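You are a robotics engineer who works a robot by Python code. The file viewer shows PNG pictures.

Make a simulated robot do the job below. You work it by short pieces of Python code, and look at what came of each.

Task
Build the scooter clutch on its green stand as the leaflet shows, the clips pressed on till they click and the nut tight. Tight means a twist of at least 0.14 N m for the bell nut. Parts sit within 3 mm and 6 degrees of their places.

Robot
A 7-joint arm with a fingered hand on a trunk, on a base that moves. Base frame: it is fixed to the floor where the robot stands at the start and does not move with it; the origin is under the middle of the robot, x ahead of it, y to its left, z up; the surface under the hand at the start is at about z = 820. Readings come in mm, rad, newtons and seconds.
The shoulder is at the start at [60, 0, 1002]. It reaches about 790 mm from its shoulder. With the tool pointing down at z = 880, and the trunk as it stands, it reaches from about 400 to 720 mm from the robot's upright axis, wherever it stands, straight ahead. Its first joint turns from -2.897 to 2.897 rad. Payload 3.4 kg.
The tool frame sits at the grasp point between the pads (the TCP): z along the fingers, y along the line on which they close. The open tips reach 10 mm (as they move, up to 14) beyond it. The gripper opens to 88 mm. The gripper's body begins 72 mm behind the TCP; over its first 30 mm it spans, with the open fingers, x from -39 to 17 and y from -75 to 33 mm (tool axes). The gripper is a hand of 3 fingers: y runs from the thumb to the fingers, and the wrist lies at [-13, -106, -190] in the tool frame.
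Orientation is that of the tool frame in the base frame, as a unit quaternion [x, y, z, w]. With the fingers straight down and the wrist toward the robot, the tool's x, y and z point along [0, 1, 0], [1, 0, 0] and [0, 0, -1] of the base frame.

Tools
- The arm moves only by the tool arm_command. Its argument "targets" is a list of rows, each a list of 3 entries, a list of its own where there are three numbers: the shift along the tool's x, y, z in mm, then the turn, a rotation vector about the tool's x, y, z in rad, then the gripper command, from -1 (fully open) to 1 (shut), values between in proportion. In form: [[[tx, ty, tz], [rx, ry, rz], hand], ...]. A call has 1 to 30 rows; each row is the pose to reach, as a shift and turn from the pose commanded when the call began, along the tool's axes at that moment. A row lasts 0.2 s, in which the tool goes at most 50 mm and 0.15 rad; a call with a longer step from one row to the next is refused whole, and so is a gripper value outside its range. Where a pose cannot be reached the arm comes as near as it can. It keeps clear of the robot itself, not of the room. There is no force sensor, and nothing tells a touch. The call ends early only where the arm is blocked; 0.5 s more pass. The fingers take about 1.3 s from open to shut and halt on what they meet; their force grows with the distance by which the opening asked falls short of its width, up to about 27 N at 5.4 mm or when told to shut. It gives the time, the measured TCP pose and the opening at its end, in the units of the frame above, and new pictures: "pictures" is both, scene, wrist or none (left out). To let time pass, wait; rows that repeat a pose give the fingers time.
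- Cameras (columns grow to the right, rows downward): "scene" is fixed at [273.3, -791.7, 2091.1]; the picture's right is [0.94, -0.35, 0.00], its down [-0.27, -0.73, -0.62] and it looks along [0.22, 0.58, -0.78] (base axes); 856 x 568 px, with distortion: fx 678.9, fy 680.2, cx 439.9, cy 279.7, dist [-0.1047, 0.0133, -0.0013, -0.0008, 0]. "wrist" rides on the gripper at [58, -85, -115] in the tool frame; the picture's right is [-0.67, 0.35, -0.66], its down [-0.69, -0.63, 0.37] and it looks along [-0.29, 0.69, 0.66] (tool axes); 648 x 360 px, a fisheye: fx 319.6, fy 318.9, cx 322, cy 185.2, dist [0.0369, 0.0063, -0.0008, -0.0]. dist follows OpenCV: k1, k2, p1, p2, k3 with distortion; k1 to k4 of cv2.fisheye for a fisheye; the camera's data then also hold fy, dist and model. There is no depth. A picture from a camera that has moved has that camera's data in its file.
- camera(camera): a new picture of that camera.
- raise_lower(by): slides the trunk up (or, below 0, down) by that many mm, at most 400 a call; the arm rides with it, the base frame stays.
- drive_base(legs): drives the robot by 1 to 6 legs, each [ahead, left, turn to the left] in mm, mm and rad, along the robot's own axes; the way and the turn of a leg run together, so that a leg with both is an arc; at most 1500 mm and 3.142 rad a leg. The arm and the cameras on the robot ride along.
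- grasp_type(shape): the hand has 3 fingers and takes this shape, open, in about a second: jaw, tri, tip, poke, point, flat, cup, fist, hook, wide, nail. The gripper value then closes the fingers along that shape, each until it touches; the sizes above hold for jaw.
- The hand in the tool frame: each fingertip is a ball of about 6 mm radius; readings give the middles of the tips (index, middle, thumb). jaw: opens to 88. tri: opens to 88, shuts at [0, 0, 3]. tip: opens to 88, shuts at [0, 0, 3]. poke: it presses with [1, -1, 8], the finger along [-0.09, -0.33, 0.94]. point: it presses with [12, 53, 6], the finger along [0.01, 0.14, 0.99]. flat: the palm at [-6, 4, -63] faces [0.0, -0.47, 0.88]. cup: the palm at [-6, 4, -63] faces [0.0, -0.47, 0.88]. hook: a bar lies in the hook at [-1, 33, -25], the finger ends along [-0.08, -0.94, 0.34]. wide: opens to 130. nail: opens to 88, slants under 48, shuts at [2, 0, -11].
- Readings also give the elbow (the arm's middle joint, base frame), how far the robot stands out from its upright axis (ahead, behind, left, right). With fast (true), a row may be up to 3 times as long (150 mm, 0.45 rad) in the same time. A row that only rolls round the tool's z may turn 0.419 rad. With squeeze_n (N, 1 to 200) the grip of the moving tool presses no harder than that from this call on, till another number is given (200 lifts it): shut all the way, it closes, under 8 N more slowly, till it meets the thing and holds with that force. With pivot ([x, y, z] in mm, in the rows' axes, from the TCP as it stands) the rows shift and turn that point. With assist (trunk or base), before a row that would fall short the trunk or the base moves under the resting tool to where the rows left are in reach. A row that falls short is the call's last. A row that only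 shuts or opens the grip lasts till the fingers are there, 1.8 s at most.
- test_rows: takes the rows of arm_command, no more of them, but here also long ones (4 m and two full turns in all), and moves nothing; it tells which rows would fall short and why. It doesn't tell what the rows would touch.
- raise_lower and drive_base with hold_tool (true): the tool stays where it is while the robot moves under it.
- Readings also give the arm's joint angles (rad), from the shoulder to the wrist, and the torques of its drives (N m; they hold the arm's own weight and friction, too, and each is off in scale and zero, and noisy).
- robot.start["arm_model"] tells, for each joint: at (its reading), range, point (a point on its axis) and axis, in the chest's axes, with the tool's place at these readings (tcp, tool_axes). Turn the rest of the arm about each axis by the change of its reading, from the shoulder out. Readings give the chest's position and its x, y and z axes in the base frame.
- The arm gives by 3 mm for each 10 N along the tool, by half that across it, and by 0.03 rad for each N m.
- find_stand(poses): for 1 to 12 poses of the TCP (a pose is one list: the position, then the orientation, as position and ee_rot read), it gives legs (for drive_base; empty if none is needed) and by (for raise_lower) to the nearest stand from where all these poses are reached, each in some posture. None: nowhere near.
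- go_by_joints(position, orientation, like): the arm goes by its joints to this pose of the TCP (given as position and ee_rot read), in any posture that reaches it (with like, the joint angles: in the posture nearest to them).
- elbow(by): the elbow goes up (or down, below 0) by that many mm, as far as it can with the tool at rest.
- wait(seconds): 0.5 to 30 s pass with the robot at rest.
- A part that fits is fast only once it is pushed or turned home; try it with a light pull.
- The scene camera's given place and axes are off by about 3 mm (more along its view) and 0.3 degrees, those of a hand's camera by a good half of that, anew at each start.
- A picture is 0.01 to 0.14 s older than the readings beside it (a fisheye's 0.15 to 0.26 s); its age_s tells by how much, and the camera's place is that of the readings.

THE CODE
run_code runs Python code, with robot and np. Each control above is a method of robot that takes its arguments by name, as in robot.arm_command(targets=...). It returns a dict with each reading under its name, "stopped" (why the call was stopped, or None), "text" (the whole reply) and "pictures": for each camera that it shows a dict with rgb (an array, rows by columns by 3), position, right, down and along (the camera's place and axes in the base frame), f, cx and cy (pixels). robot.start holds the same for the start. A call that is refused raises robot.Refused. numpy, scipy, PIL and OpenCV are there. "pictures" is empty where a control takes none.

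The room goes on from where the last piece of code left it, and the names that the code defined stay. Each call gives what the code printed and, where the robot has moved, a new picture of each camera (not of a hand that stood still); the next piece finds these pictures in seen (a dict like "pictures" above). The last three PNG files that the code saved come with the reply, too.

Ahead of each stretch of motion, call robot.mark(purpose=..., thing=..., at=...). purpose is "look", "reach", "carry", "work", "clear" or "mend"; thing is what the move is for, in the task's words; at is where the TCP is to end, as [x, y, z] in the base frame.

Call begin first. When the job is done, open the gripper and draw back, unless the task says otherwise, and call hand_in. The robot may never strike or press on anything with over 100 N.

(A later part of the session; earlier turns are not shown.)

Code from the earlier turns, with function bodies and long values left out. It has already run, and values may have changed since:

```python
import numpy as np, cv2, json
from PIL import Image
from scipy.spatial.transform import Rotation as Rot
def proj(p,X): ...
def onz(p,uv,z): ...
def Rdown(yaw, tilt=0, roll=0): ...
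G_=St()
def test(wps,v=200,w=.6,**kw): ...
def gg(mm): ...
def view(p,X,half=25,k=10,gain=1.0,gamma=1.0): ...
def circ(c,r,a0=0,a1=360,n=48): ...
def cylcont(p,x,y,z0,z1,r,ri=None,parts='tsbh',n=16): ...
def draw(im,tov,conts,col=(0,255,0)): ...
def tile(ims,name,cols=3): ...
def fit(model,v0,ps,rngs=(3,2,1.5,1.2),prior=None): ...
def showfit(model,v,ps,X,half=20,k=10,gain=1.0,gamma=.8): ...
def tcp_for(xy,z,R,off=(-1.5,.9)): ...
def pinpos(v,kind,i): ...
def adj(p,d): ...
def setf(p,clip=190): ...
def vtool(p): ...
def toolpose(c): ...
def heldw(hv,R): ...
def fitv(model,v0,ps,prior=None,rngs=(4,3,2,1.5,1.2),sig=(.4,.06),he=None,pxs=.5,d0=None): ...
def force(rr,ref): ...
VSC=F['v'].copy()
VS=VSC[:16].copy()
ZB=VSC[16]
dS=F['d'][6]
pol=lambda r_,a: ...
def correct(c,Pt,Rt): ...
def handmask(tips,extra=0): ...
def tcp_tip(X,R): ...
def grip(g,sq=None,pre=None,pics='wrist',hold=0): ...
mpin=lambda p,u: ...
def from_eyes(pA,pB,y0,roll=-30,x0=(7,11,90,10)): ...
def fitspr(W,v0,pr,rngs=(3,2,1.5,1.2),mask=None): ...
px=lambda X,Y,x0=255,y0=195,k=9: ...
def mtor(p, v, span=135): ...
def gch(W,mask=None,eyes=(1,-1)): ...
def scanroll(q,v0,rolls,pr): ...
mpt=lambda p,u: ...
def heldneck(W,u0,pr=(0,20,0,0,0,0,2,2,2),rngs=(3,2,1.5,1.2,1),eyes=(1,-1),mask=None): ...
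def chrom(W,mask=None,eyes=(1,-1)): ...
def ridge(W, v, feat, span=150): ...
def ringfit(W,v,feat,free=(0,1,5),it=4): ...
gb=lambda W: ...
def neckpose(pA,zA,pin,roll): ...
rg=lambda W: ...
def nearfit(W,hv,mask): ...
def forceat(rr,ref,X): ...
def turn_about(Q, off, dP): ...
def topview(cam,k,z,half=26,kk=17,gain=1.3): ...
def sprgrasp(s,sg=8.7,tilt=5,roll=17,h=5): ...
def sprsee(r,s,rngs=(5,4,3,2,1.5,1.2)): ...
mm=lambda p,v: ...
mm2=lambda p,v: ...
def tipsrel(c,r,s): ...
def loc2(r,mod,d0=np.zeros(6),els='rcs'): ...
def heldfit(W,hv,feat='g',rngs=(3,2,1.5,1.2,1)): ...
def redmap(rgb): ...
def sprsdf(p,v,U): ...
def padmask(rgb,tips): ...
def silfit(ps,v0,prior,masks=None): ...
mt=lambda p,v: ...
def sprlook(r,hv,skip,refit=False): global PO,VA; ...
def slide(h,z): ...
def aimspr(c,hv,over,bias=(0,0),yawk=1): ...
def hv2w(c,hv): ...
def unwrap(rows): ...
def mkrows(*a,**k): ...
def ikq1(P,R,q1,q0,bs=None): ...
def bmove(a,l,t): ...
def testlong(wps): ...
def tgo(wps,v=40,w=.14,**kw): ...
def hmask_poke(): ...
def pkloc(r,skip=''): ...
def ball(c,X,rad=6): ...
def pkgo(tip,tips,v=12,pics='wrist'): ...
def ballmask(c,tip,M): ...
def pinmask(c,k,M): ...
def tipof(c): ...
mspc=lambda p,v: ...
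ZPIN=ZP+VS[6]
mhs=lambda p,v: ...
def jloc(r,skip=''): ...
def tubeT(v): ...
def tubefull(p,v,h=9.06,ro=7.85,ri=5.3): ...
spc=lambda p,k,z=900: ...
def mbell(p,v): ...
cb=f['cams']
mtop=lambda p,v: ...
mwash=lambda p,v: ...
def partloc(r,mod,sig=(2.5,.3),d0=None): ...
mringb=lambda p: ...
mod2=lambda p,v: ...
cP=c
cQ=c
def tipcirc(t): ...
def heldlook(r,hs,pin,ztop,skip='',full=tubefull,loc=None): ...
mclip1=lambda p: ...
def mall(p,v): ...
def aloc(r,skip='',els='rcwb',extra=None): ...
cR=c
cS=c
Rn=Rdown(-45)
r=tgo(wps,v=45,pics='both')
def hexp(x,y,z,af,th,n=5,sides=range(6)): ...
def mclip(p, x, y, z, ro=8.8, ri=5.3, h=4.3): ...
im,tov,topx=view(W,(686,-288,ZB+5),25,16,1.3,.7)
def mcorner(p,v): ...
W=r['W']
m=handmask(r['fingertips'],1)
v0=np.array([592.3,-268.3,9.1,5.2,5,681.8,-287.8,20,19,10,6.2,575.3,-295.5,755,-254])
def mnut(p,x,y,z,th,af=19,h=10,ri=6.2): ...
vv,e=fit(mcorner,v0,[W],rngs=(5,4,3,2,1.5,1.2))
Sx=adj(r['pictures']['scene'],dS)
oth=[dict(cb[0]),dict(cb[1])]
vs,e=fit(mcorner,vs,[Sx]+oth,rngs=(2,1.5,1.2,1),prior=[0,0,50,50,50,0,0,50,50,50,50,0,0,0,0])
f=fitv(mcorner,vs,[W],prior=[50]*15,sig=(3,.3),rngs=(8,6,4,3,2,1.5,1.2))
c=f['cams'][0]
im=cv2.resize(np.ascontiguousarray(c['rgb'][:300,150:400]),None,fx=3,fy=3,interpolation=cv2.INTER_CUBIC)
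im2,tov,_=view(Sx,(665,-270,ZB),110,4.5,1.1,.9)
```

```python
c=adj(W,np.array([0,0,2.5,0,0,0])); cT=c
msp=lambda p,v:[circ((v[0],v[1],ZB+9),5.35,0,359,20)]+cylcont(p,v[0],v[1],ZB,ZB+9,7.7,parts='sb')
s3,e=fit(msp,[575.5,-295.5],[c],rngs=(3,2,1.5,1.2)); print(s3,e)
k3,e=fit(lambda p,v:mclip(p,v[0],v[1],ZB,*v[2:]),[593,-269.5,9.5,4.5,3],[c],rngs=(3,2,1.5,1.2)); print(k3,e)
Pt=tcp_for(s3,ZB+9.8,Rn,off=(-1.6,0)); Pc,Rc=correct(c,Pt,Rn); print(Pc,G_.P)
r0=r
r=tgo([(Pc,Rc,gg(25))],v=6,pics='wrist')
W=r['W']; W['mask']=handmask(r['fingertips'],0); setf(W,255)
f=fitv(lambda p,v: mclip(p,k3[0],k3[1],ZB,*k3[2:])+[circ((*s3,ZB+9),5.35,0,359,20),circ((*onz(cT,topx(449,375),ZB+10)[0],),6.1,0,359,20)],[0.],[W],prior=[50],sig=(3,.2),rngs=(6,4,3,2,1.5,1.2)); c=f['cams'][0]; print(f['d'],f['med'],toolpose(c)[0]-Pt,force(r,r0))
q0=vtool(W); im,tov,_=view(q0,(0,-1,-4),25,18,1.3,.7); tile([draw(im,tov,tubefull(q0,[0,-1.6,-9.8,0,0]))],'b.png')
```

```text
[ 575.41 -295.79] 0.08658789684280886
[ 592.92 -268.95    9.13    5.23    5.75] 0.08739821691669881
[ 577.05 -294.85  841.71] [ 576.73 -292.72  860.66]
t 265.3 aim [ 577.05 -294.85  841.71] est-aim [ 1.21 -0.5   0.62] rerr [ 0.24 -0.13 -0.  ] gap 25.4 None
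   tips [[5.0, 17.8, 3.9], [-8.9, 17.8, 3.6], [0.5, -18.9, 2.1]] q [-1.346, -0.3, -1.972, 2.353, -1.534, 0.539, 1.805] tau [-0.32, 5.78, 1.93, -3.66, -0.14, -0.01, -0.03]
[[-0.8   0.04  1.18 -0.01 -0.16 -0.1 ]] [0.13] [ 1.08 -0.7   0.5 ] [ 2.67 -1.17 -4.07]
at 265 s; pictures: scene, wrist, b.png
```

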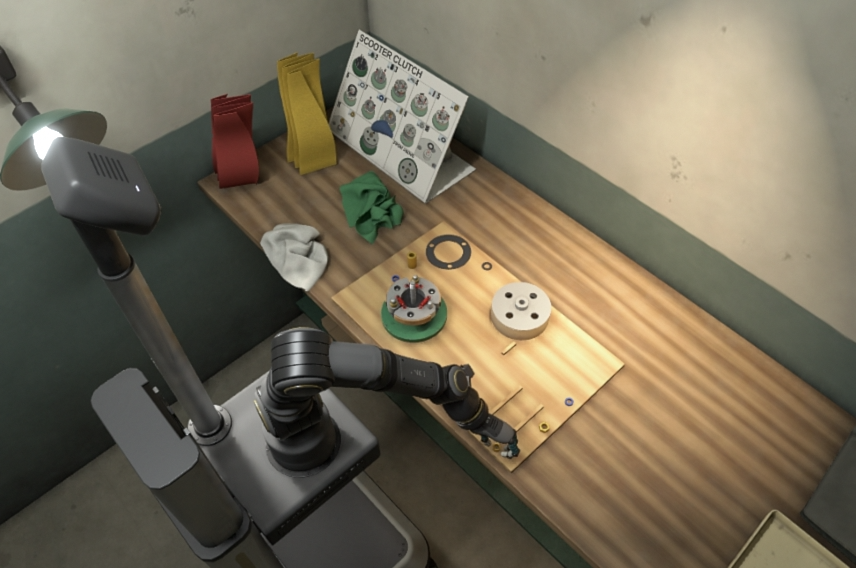

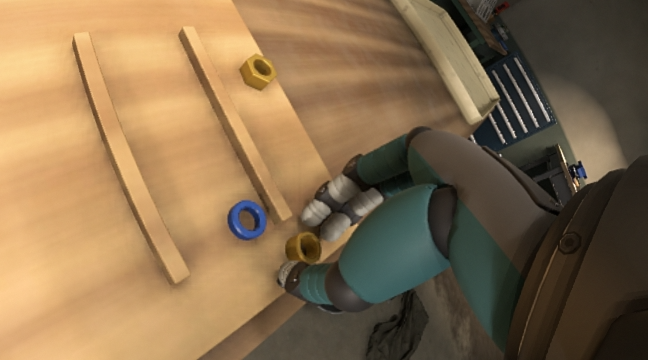

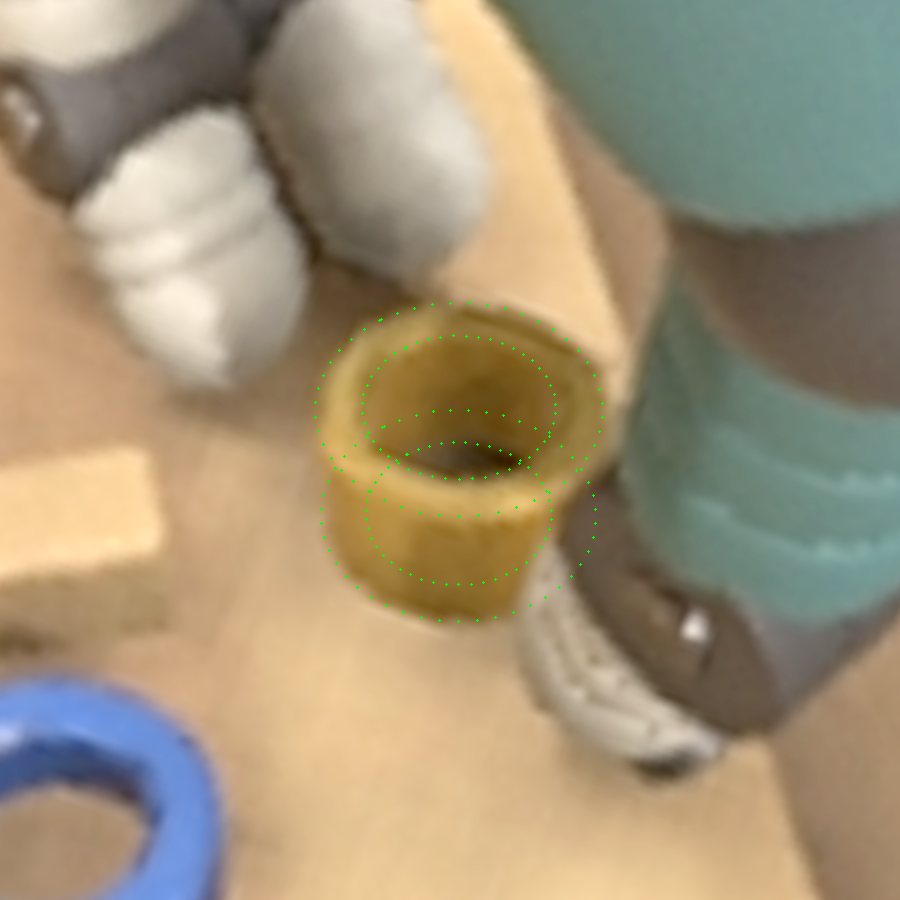

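```python
cU=c
r=grip(1,sq=7,hold=1)
print(tipcirc(r['fingertips']))
hs=np.array([-.3,-1.6,-9.3]); q0=vtool(r['W'])
im,tov,_=view(q0,(0,-1,-4),13,30,1.4,.7); tile([draw(im,tov,tubefull(q0,[*hs,0,0]))],'b.png')
pin=pinpos(VS,'p',2)
for ps in(-20,-5,10):
    Rn=Rdown(ps); Pn=np.r_[pin,ZPIN+4.5]-heldw(hs,Rn)
    wps=[(G_.P+[0,0,12],G_.R,1,10),(np.array([590,-270,890.]),G_.R,1,35),(np.array([620,-110,940.]),Rdown(-35),1,45),(Pn+[14,-22,10],Rn,1,40),(Pn,Rn,1,12)]
    print(ps,test(wps+[(Pn-[0,0,15],Rn,1)],v=45,w=.14))
```

```text
t 266.9 gap 9.7 tips [[4.4, 11.3, 3.0], [-10.2, 8.1, 3.5], [0.7, -13.4, 1.6]] None
(array([-0.65, -0.57]), np.float64(12.89989657300386))
-20 every row is in reach
fingertips at the last pose, as now bent (base frame): [[570.0, 32.0, 914.0], [562.0, 19.0, 914.0], [546.0, 36.0, 915.0]]
-5 every row is in reach
fingertips at the last pose, as now bent (base frame): [[569.0, 35.0, 914.0], [565.0, 21.0, 914.0], [544.0, 32.0, 915.0]]
10 every row is in reach
fingertips at the last pose, as now bent (base frame): [[567.0, 38.0, 914.0], [567.0, 23.0, 914.0], [544.0, 29.0, 915.0]]
at 267 s; pictures: scene, wrist, b.png
```

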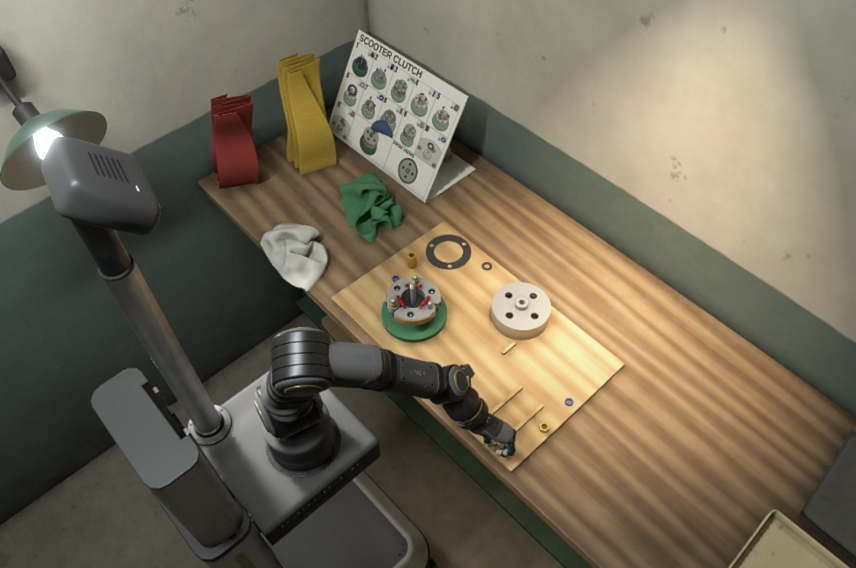

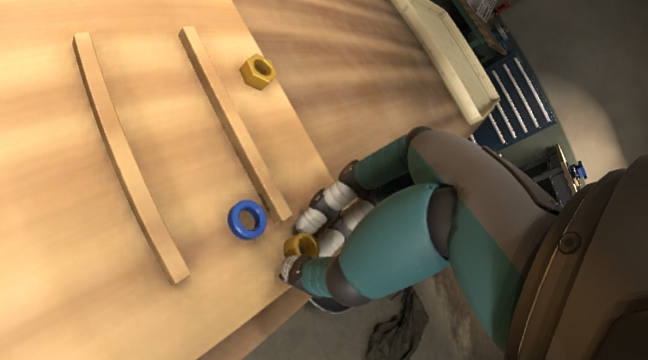

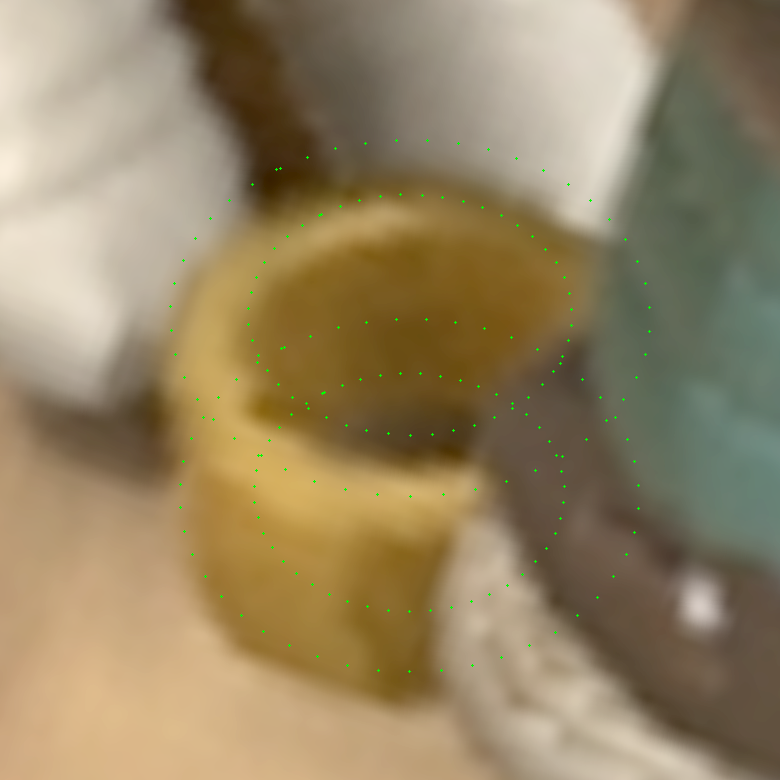

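```python
hs=np.array([-.6,-1.1,-10.2])
Rn=Rdown(-8); Pn=np.r_[pin,ZPIN+5]-heldw(hs,Rn)
wps=[(G_.P+[0,0,12],G_.R,1,10),(np.array([592,-270,890.]),G_.R,1,35),(np.array([630,-110,942.]),Rdown(-38),1,45),(Pn+[18,-16,10],Rn,1,40),(Pn,Rn,1,12)]
robot.mark(purpose='carry',thing='third brass spacer',at=(Pn-[0,0,15]).round(1).tolist())
r=tgo(wps,v=45,pics='both')
c,mv,gap=heldlook(r,hs,pin,ZPIN,'p0p1p2',loc=aloc)
```

```text
t 270.6 aim [557.14  31.84 933.27] est-aim [ 2.35 -1.18 -0.78] rerr [-0.16  0.01  0.46] gap 7.9 None
   tips [[4.8, 10.4, 3.7], [-9.2, 6.5, 3.1], [0.7, -13.4, 1.6]] q [-1.566, -0.188, -1.229, 2.208, -0.998, 0.791, 1.501] tau [-0.28, 0.29, 1.63, -4.43, -0.29, -0.06, 0.04]
loc [ 0.96  0.88  0.53 -0.02  0.08 -0.18] [0.25] [560.06  31.24 932.93]
held [559.29  30.21 922.73] move [-2.9   0.62] gap 4.665140472386838 tilt [-0.1  -0.12] (array([ 0.46, -1.11]), np.float64(12.296457471805212))
at 271 s; pictures: scene, wrist, b.png
```

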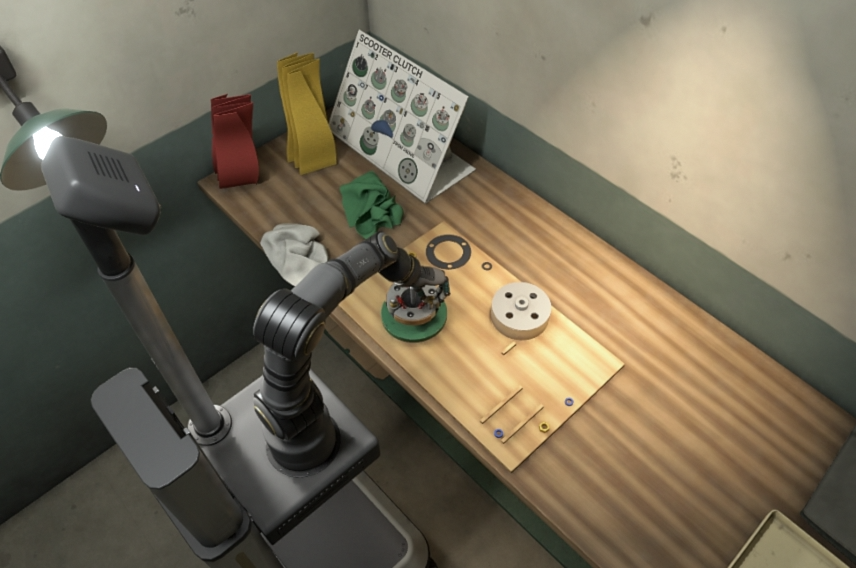

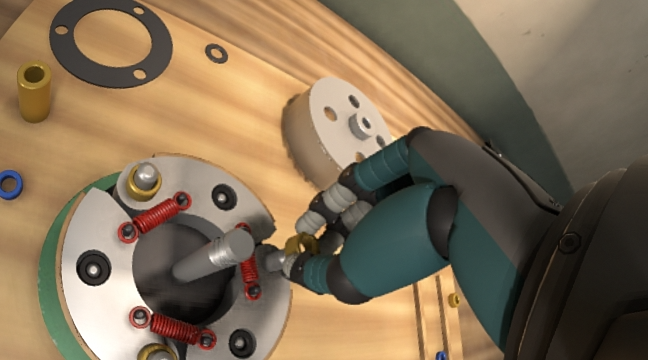

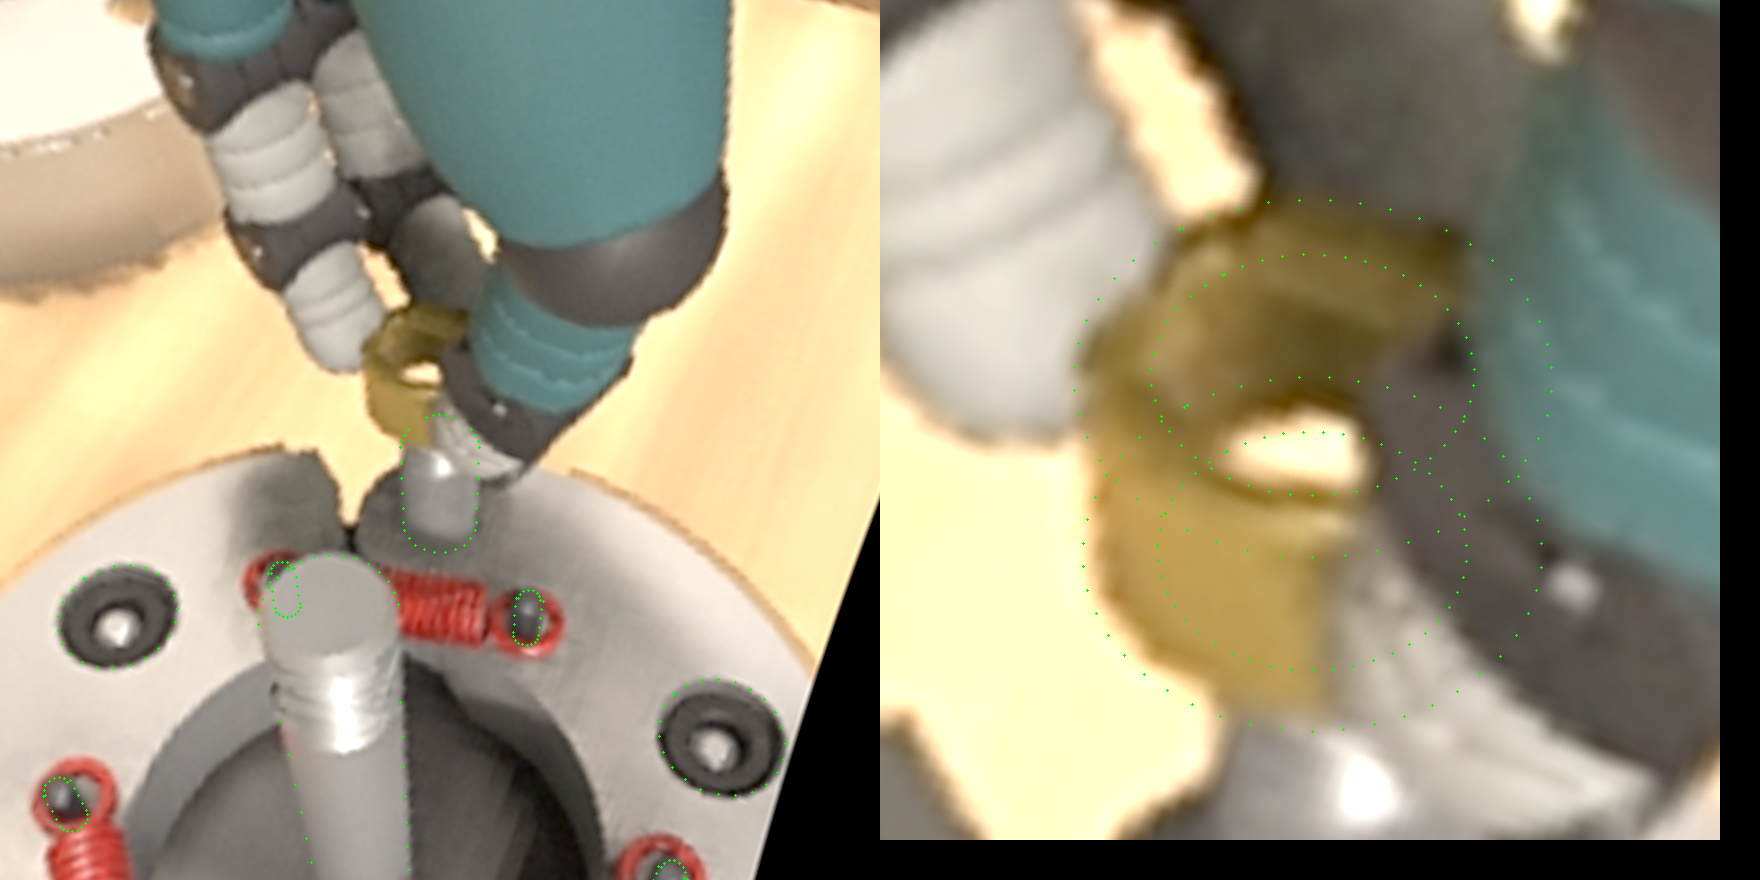

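```python
hs=np.array([-.55,-1.35,-10.]); cV=c
r=tgo([(G_.P+np.r_[-2.7,.8,-3],G_.R,1)],v=2,pics='wrist')
c,mv,gap=heldlook(r,hs,pin,ZPIN,'p0p1p2',loc=aloc)
```

```text
t 271.7 aim [556.09  31.81 929.72] est-aim [ 0.16 -0.41 -0.23] rerr [-0.05  0.    0.14] gap 7.9 None
   tips [[4.8, 10.4, 3.7], [-9.2, 6.5, 3.1], [0.7, -13.4, 1.6]] q [-1.564, -0.187, -1.218, 2.218, -1.005, 0.789, 1.518] tau [-0.38, -0.63, 1.22, -4.68, -0.23, -0.09, -0.03]
loc [ 0.38  1.79  0.51  0.03  0.04 -0.24] [0.26] [556.26  32.93 929.91]
held [555.51  31.65 919.92] move [ 0.88 -0.82] gap 1.8456077665711064 tilt [-0.09 -0.1 ] (array([ 0.46, -1.11]), np.float64(12.296457471805212))
at 272 s; pictures: scene, wrist, b.png
```

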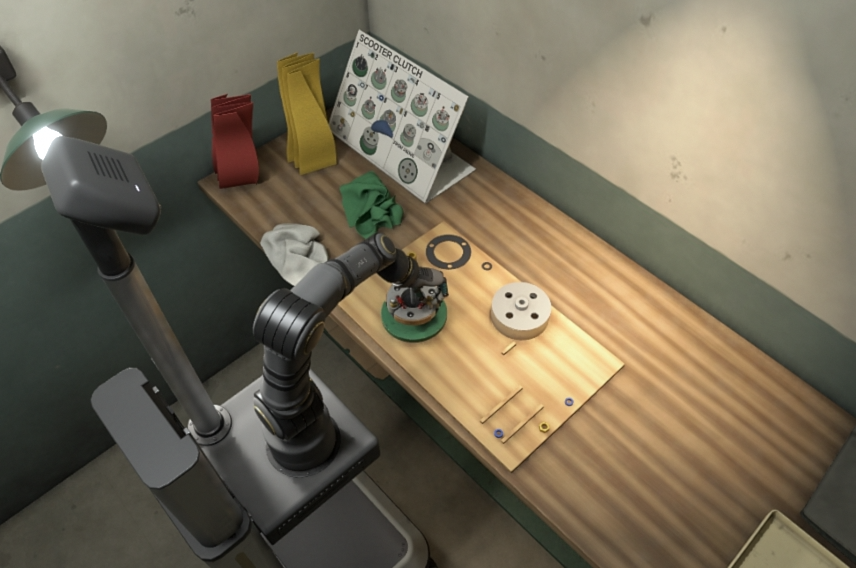

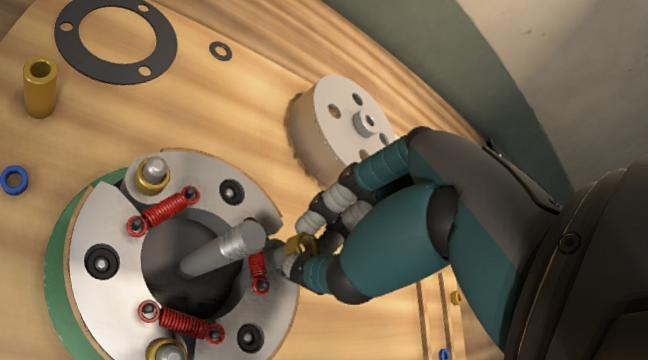

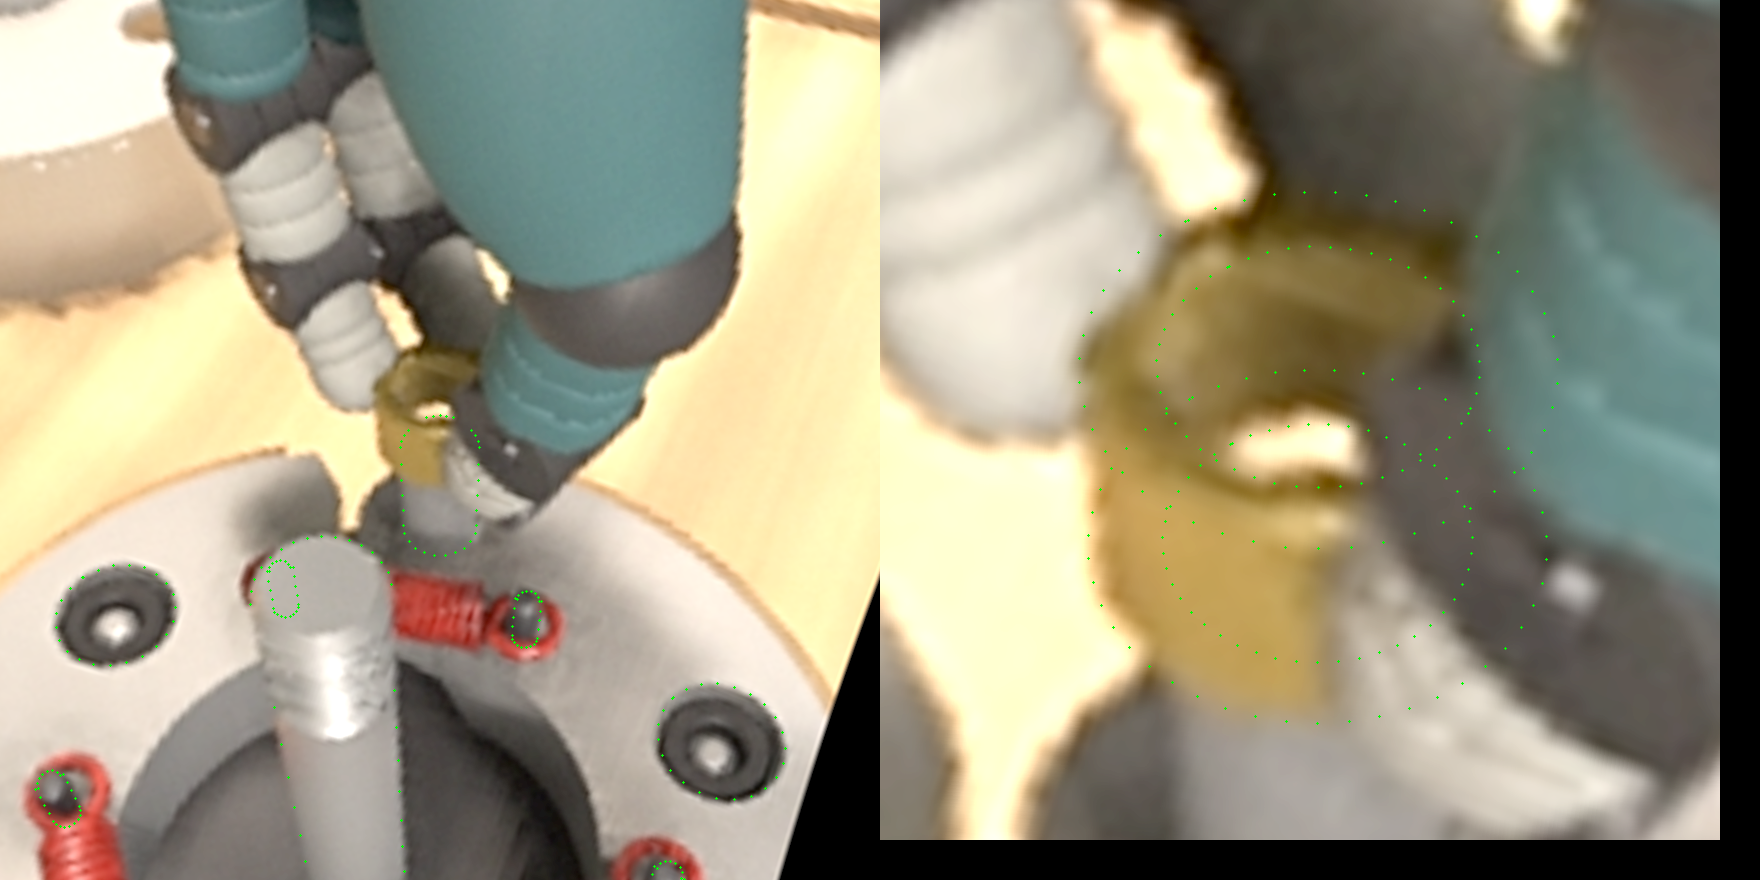

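```python
r0=r; P1=G_.P+np.r_[.6,-.5,-2]; P2=G_.P+np.r_[.6,-.5,-12.3]
r=tgo([(P1,G_.R,1,1.5),(P2,G_.R,1,3.5)],v=4,pics='wrist')
c,mv,gap=heldlook(r,hs,pin,900,'p0p1p2',loc=aloc); print(force(r,r0))
```

```text
t 273.7 aim [556.75  31.15 917.33] est-aim [-0.66 -0.14  0.71] rerr [-0.03  0.    0.08] gap 7.4 None
   tips [[5.0, 9.3, 3.0], [-9.3, 7.3, 4.4], [0.4, -12.4, 1.8]] q [-1.614, -0.141, -1.288, 2.238, -0.998, 0.733, 1.538] tau [-1.27, 0.23, 1.77, -3.83, 0.13, -0.27, 0.06]
loc [ 0.67  1.62  0.16  0.03  0.08 -0.22] [0.23] [556.34  32.39 918.05]
held [555.59  31.11 908.05] move [ 0.8  -0.28] gap 8.054592565624716 tilt [-0.08 -0.08] (array([-0.88, -0.79]), np.float64(11.678757870116826))
[ 1.25 -1.41  2.18]
at 274 s; pictures: scene, wrist, b.png
```

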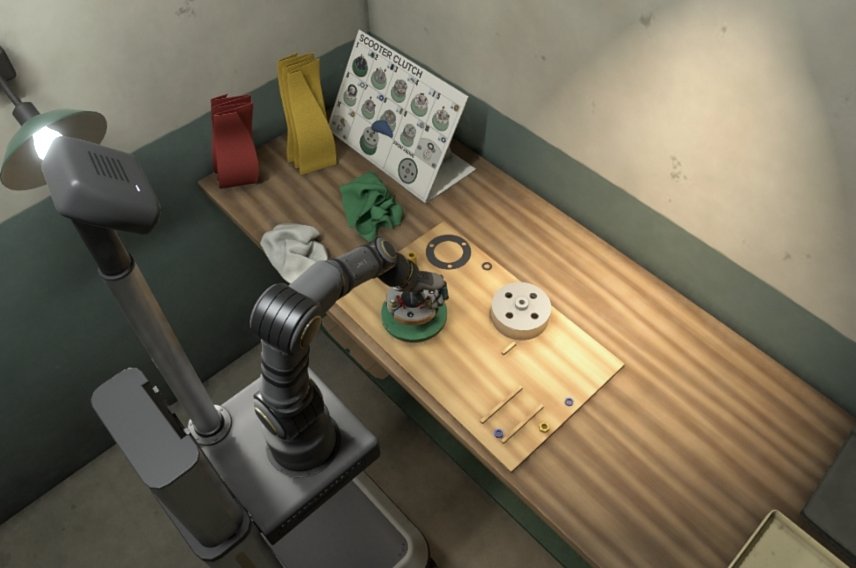

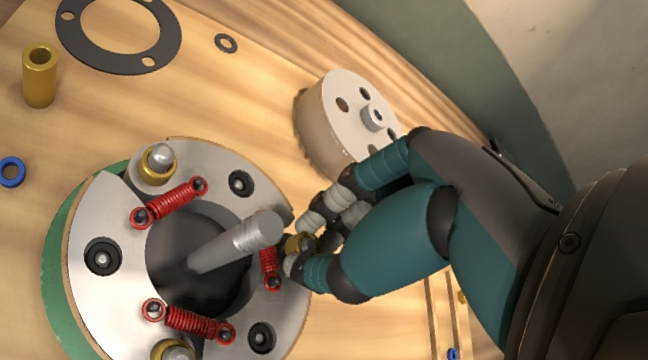

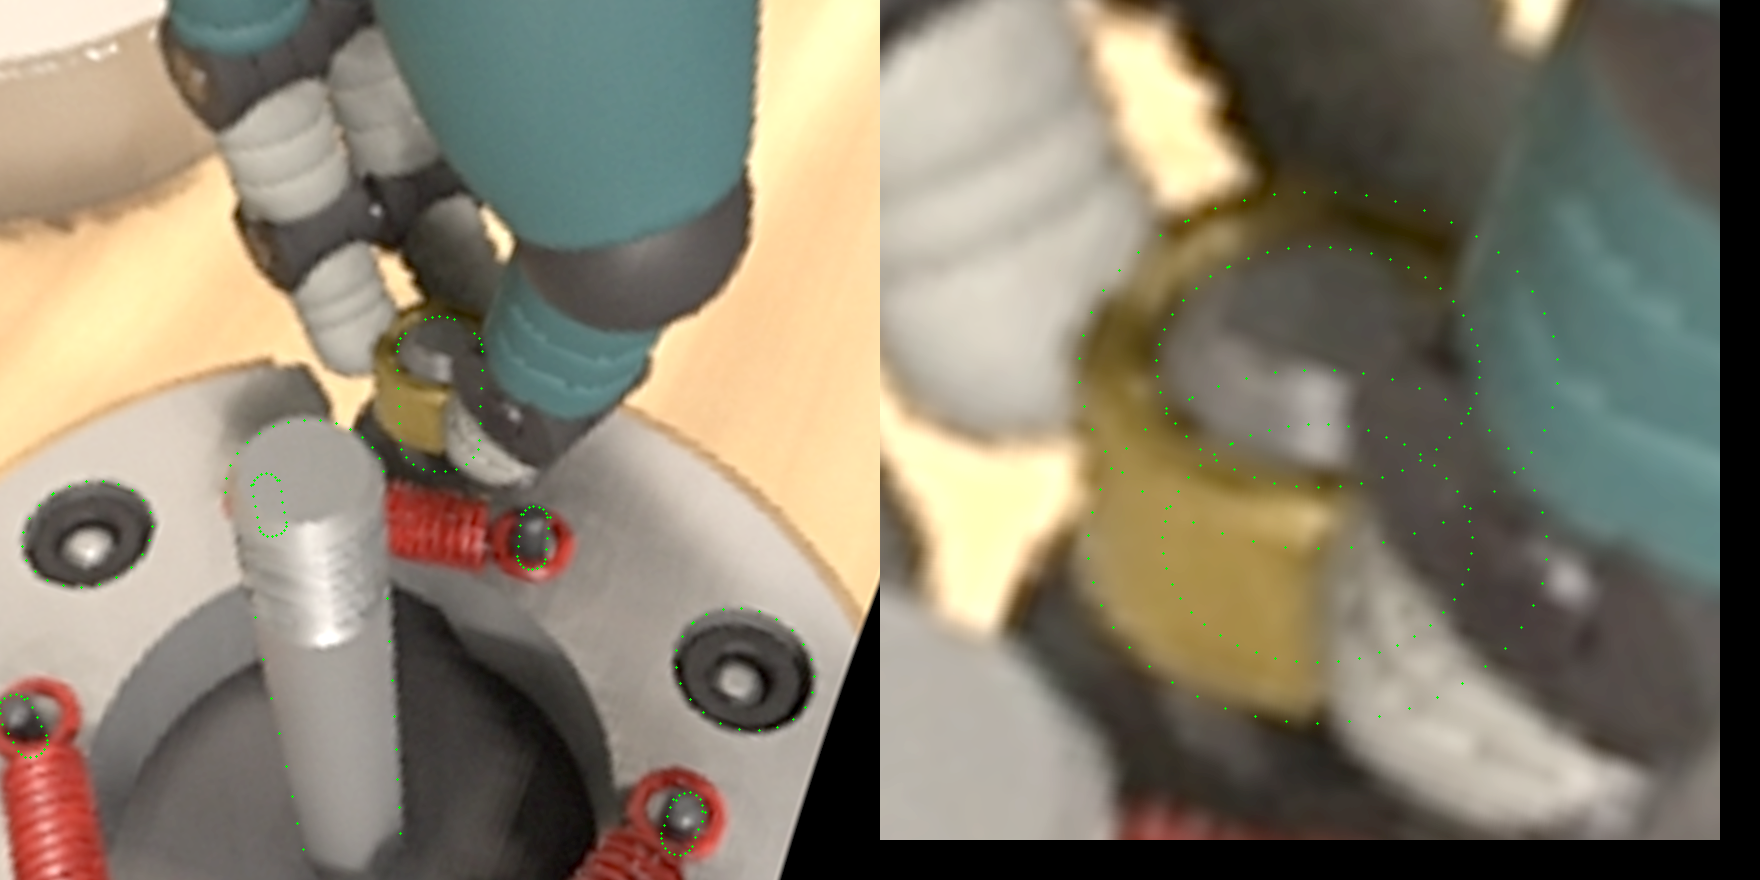

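```python
robot.mark(purpose='clear',thing='third brass spacer',at=[578,46,965])
r=grip(gg(21),pre=[0,0,-1],pics='wrist')
r=tgo([(G_.P+[0,0,16],G_.R,G_.g,10),(np.array([578,46,966.]),Rdown(-12),gg(26),22)],v=22,pics='both')
c=aloc(r,'p0p1p2'); cW=c
ims=[]
for k in(0,2):
    im2,tov,_=view(c,(*pinpos(VS,'p',k),905),25,12,1.3,.7); draw(im2,tov,spc(c,k)); ims.append(im2)
for cam in (cQ,cP,cV):
    im2,tov,_=view(cam,(VSC[17],VSC[18],ZB),66,4.5,1.3,.7); draw(im2,tov,mringb(cam)); ims.append(im2)
tile(ims,'b.png',3)
```

```text
t 275.5 gap 22.1 tips [[4.9, 17.5, 4.8], [-9.0, 15.5, 2.8], [-0.2, -16.6, 2.6]] None
t 277.3 aim [578.  46. 966.] est-aim [-0.55 -0.61  0.2 ] rerr [-0.09 -0.07 -0.09] gap 24.2 None
   tips [[6.0, 18.9, 4.3], [-8.7, 18.2, 3.2], [-0.3, -19.6, 2.9]] q [-1.719, -0.04, -1.41, 2.03, -0.756, 0.841, 1.353] tau [-0.74, 0.0, -0.29, -5.11, -0.24, -0.2, -0.03]
loc [ 0.45  1.65  0.45 -0.05  0.15 -0.14] [0.25] [577.41  46.76 966.54]
at 277 s; pictures: scene, wrist, b.png
```

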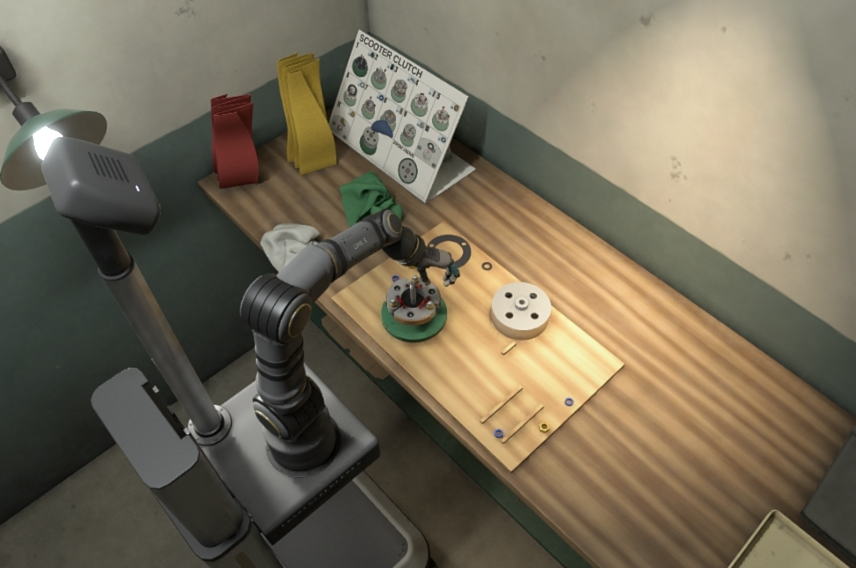

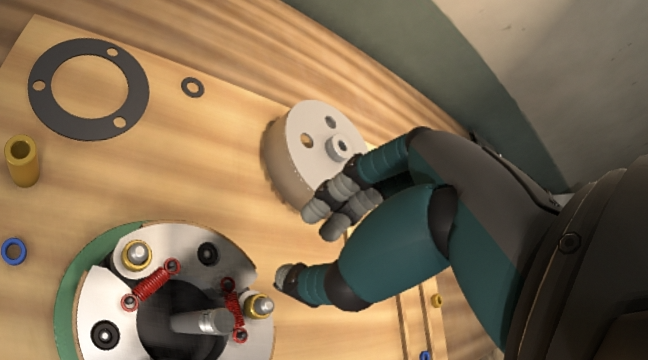

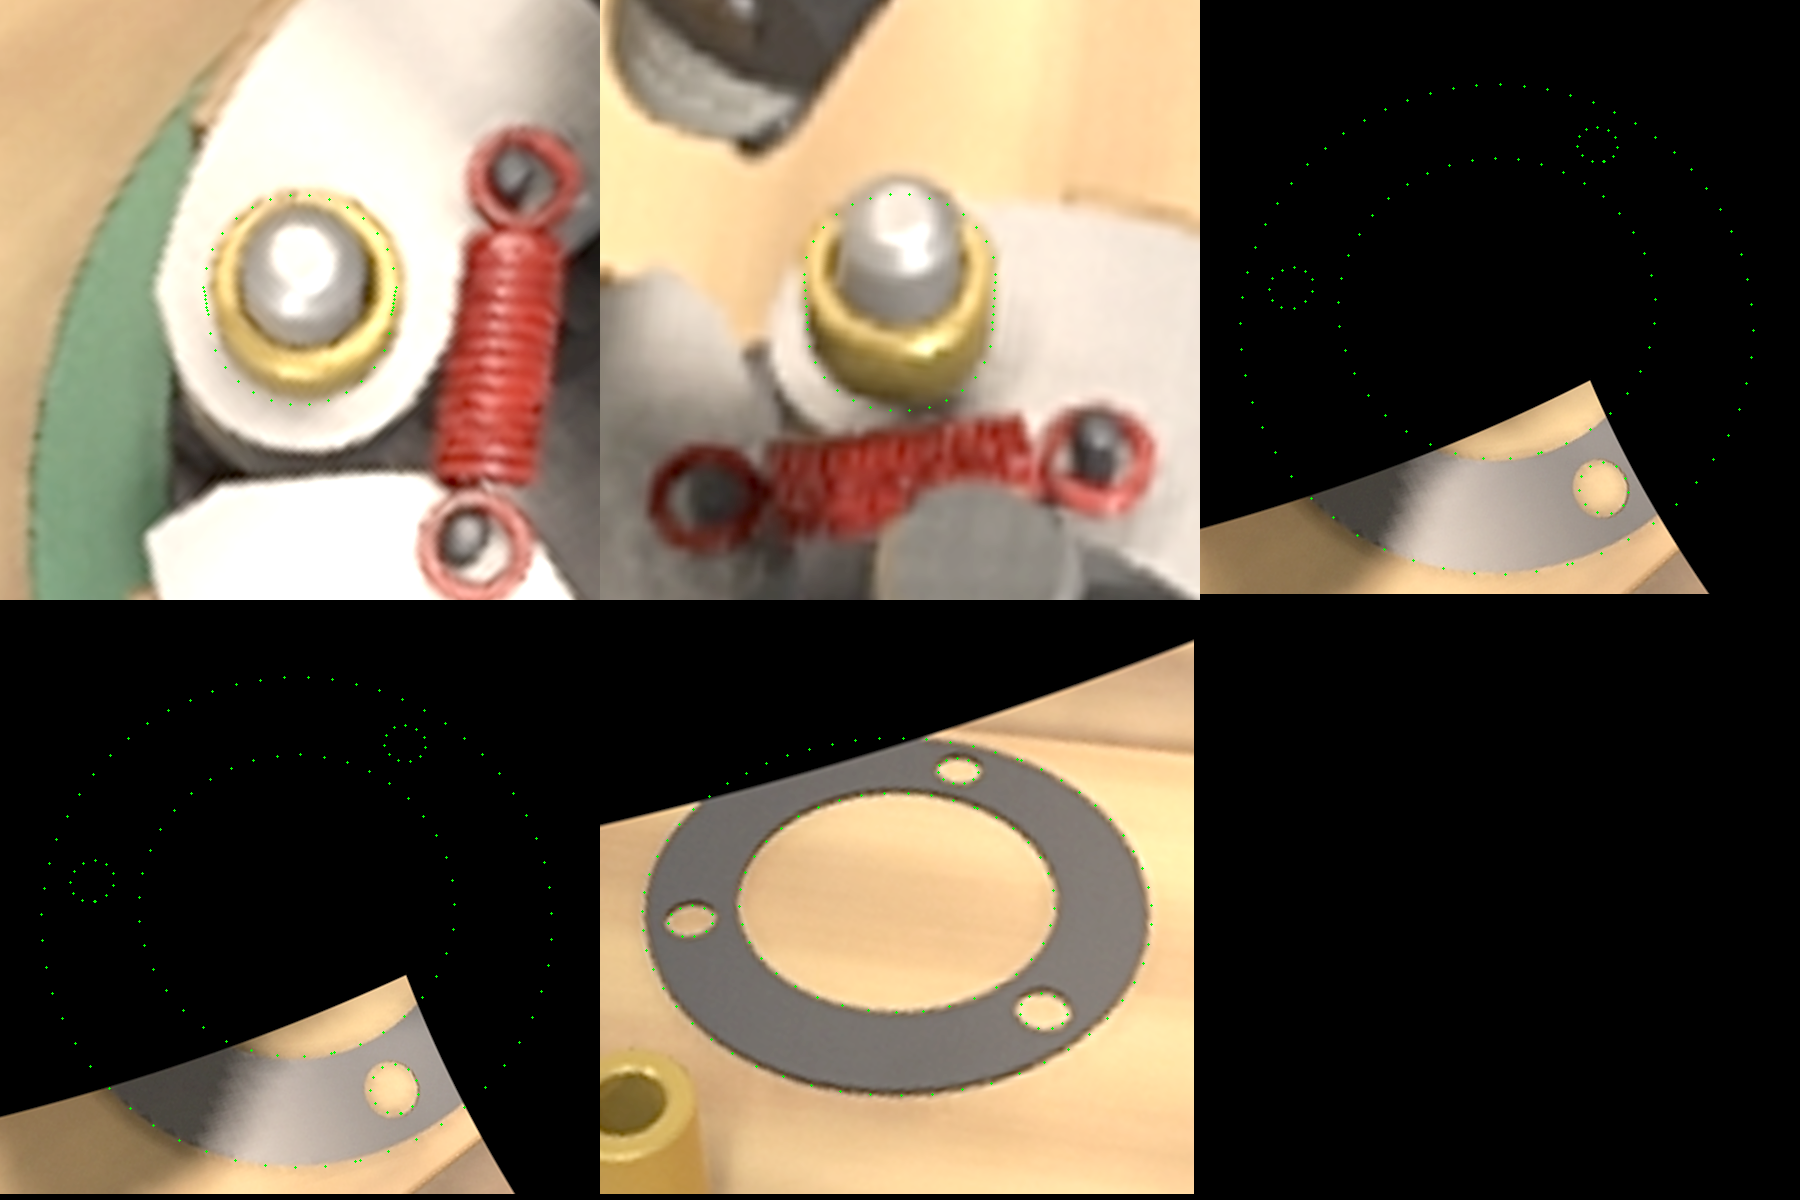

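```python
def ringcont(p,T,R,Ro,Ri,Rh,rh,t,az0=None,n=60):
    # silhouettes of a flat ring, local z from 0 to t; T local->world
    pc=R.T@(p['position']-T([[0,0,0]])[0]); out=[]
    def loop(cx,cy,rr,outer,n):
        a=np.linspace(0,2*np.pi,n,endpoint=False); u=np.c_[np.cos(a),np.sin(a)]; X=[cx,cy]+rr*u
        dv=pc[:2]-X; s=(dv*u).sum(1)/np.linalg.norm(np.c_[dv,np.full(n,pc[2])],axis=1)*(1 if outer else -1)
        return T(np.c_[X,t/(1+np.exp(np.clip(s*25,-30,30)))])
    out=[loop(0,0,Ro,1,n),loop(0,0,Ri,0,n*2//3)]
    for k in range(3): a=np.radians(120*k); out.append(loop(Rh*np.cos(a),Rh*np.sin(a),rh,0,16))
    return out
def poseT(v):
    R=Rot.from_rotvec(np.radians([v[4],v[5],0])).as_matrix()@Rot.from_euler('z',v[3],degrees=True).as_matrix()
    return (lambda X:np.array(X,float)@R.T+np.array(v[:3])),R
mR=lambda p,v: ringcont(p,*poseT(v),*v[6:11])
cs=[]
for cam in (cV,cW,cR,cS,cP,cQ):
    k=dict(cam); m=np.zeros((360,648),np.uint8); m[:3]=1; m[:,:3]=1; m[-3:]=1; k['mask']=m; k['sig']=(.5,.08); setf(k,255); cs.append(k)
VR=np.array([670.7,218.4,ZB,12.9,0,0,56,34.8,45.7,5.3,1.5])
f=fitv(mR,VR,cs,prior=[.02,.02,50,.02,50,50,.02,.02,.02,.02,.1],rngs=(3,2,1.5,1.2)); print(f['v'],f['sd'],f['med'],f['d']); VR=f['v']
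tile(showfit(mR,VR,[f['cams'][i] for i in(0,3)],VR[:3],64,7.5,1.1,.8),'b.png',2)
```

```text
[670.74 218.16 833.28  12.79   0.     0.    55.44  35.15  45.58   5.45   1.46] [0.26 0.25 0.02 0.07 0.02 0.02 0.07 0.05 0.06 0.03 0.12] [0.1  0.11 0.12 0.12 0.09 0.11] [[ 0.02 -0.17 -0.17 -0.02  0.01  0.  ]
 [-0.1  -0.16  0.    0.    0.03 -0.01]
 [-0.02 -0.23  0.04  0.01  0.04 -0.01]
 [-0.06 -0.08  0.01 -0.01  0.03 -0.01]
 [ 0.06  0.32 -0.16  0.02 -0.   -0.02]
 [ 0.09  0.32 -0.14  0.02 -0.01 -0.01]]
at 277 s; pictures: b.png
```

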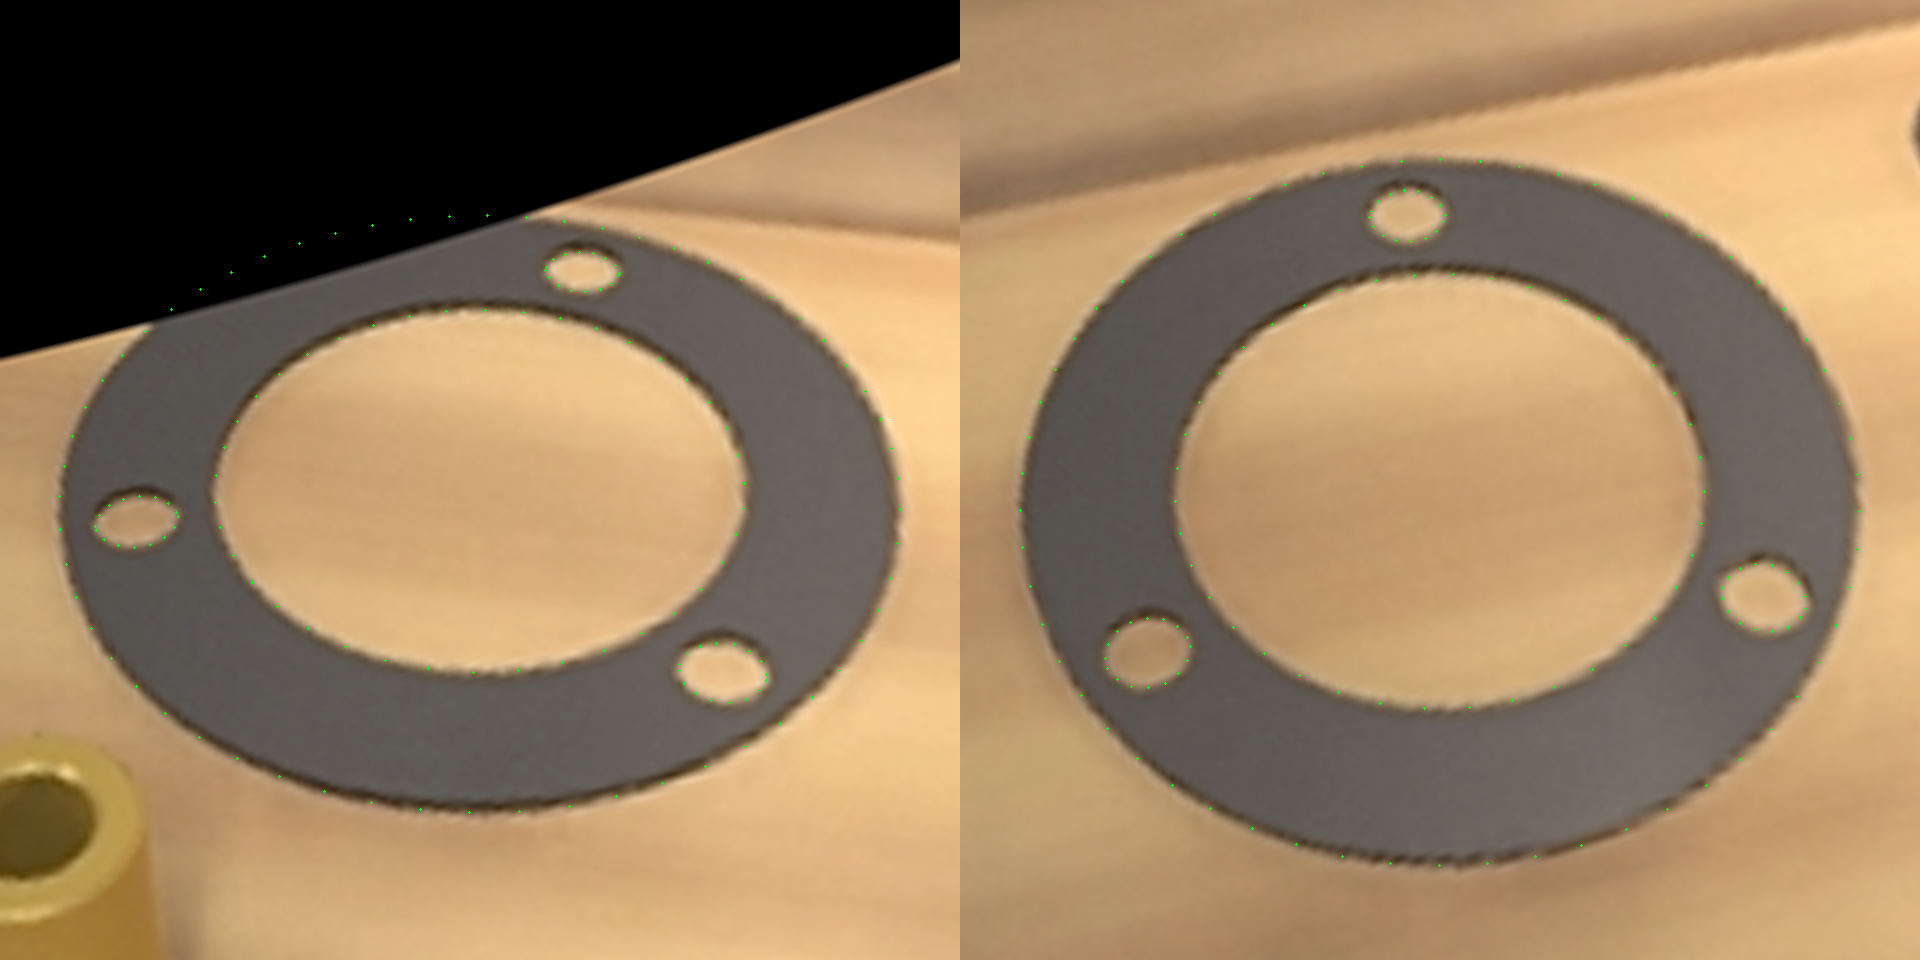

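```python
phg=203.; psg=phg-180+9
Gp=VR[:2]+pol(45.3,phg); Rn=Rdown(psg,0); Pg=tcp_tip([*Gp,ZB+6.5],Rn); print(Gp,Pg)
wps=[(np.array([612,120,945.]),Rdown(12),gg(30)),(Pg+[0,0,56],Rn,gg(40))]
print(test(wps+[(Pg,Rn,gg(30))],v=40,w=.14))
robot.mark(purpose='reach',thing='side-plate ring',at=Pg.round(1).tolist())
r=tgo(wps,v=40,pics='wrist')
rr=robot.grasp_type(shape='nail'); G_.last=rr; G_.g=-1
r=tgo([(Pg+[0,0,30],Rn,gg(44),6),(Pg+[0,0,9],Rn,gg(31),7)],v=8,pics='both')
W=r['W']
Image.fromarray(cv2.resize(W['rgb'],None,fx=2.5,fy=2.5,interpolation=cv2.INTER_CUBIC)).save('a.png')
```

```text
[629.04 200.46] [632.24 199.87 828.28]
every row is in reach
fingertips at the last pose, as now bent (base frame): [[645.0, 215.0, 825.0], [652.0, 202.0, 826.0], [615.0, 190.0, 826.0]]
t 280.0 aim [632.24 199.87 884.28] est-aim [0.76 2.77 3.  ] rerr [ 0.25 -0.27 -0.15] gap 38.1 None
   tips [[4.0, 26.0, 4.3], [-7.8, 26.3, 3.6], [-0.5, -26.2, 3.3]] q [-0.632, 0.536, -0.403, 1.63, 0.236, 0.374, 0.003] tau [-0.69, -12.75, -2.54, -4.49, -0.02, -0.37, 0.03]
t 283.7 aim [632.24 199.87 837.28] est-aim [-0.62 -1.46 -0.91] rerr [-0.09  0.31 -0.25] gap 30.5 None
   tips [[1.0, 20.6, -9.0], [-6.4, -3.1, -39.9], [1.4, -23.0, -12.6]] q [-0.578, 0.62, -0.335, 1.667, 0.269, 0.26, -0.026] tau [-0.26, -12.37, -2.06, -4.72, 0.04, -0.36, -0.01]
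at 284 s; pictures: scene, wrist, a.png
```

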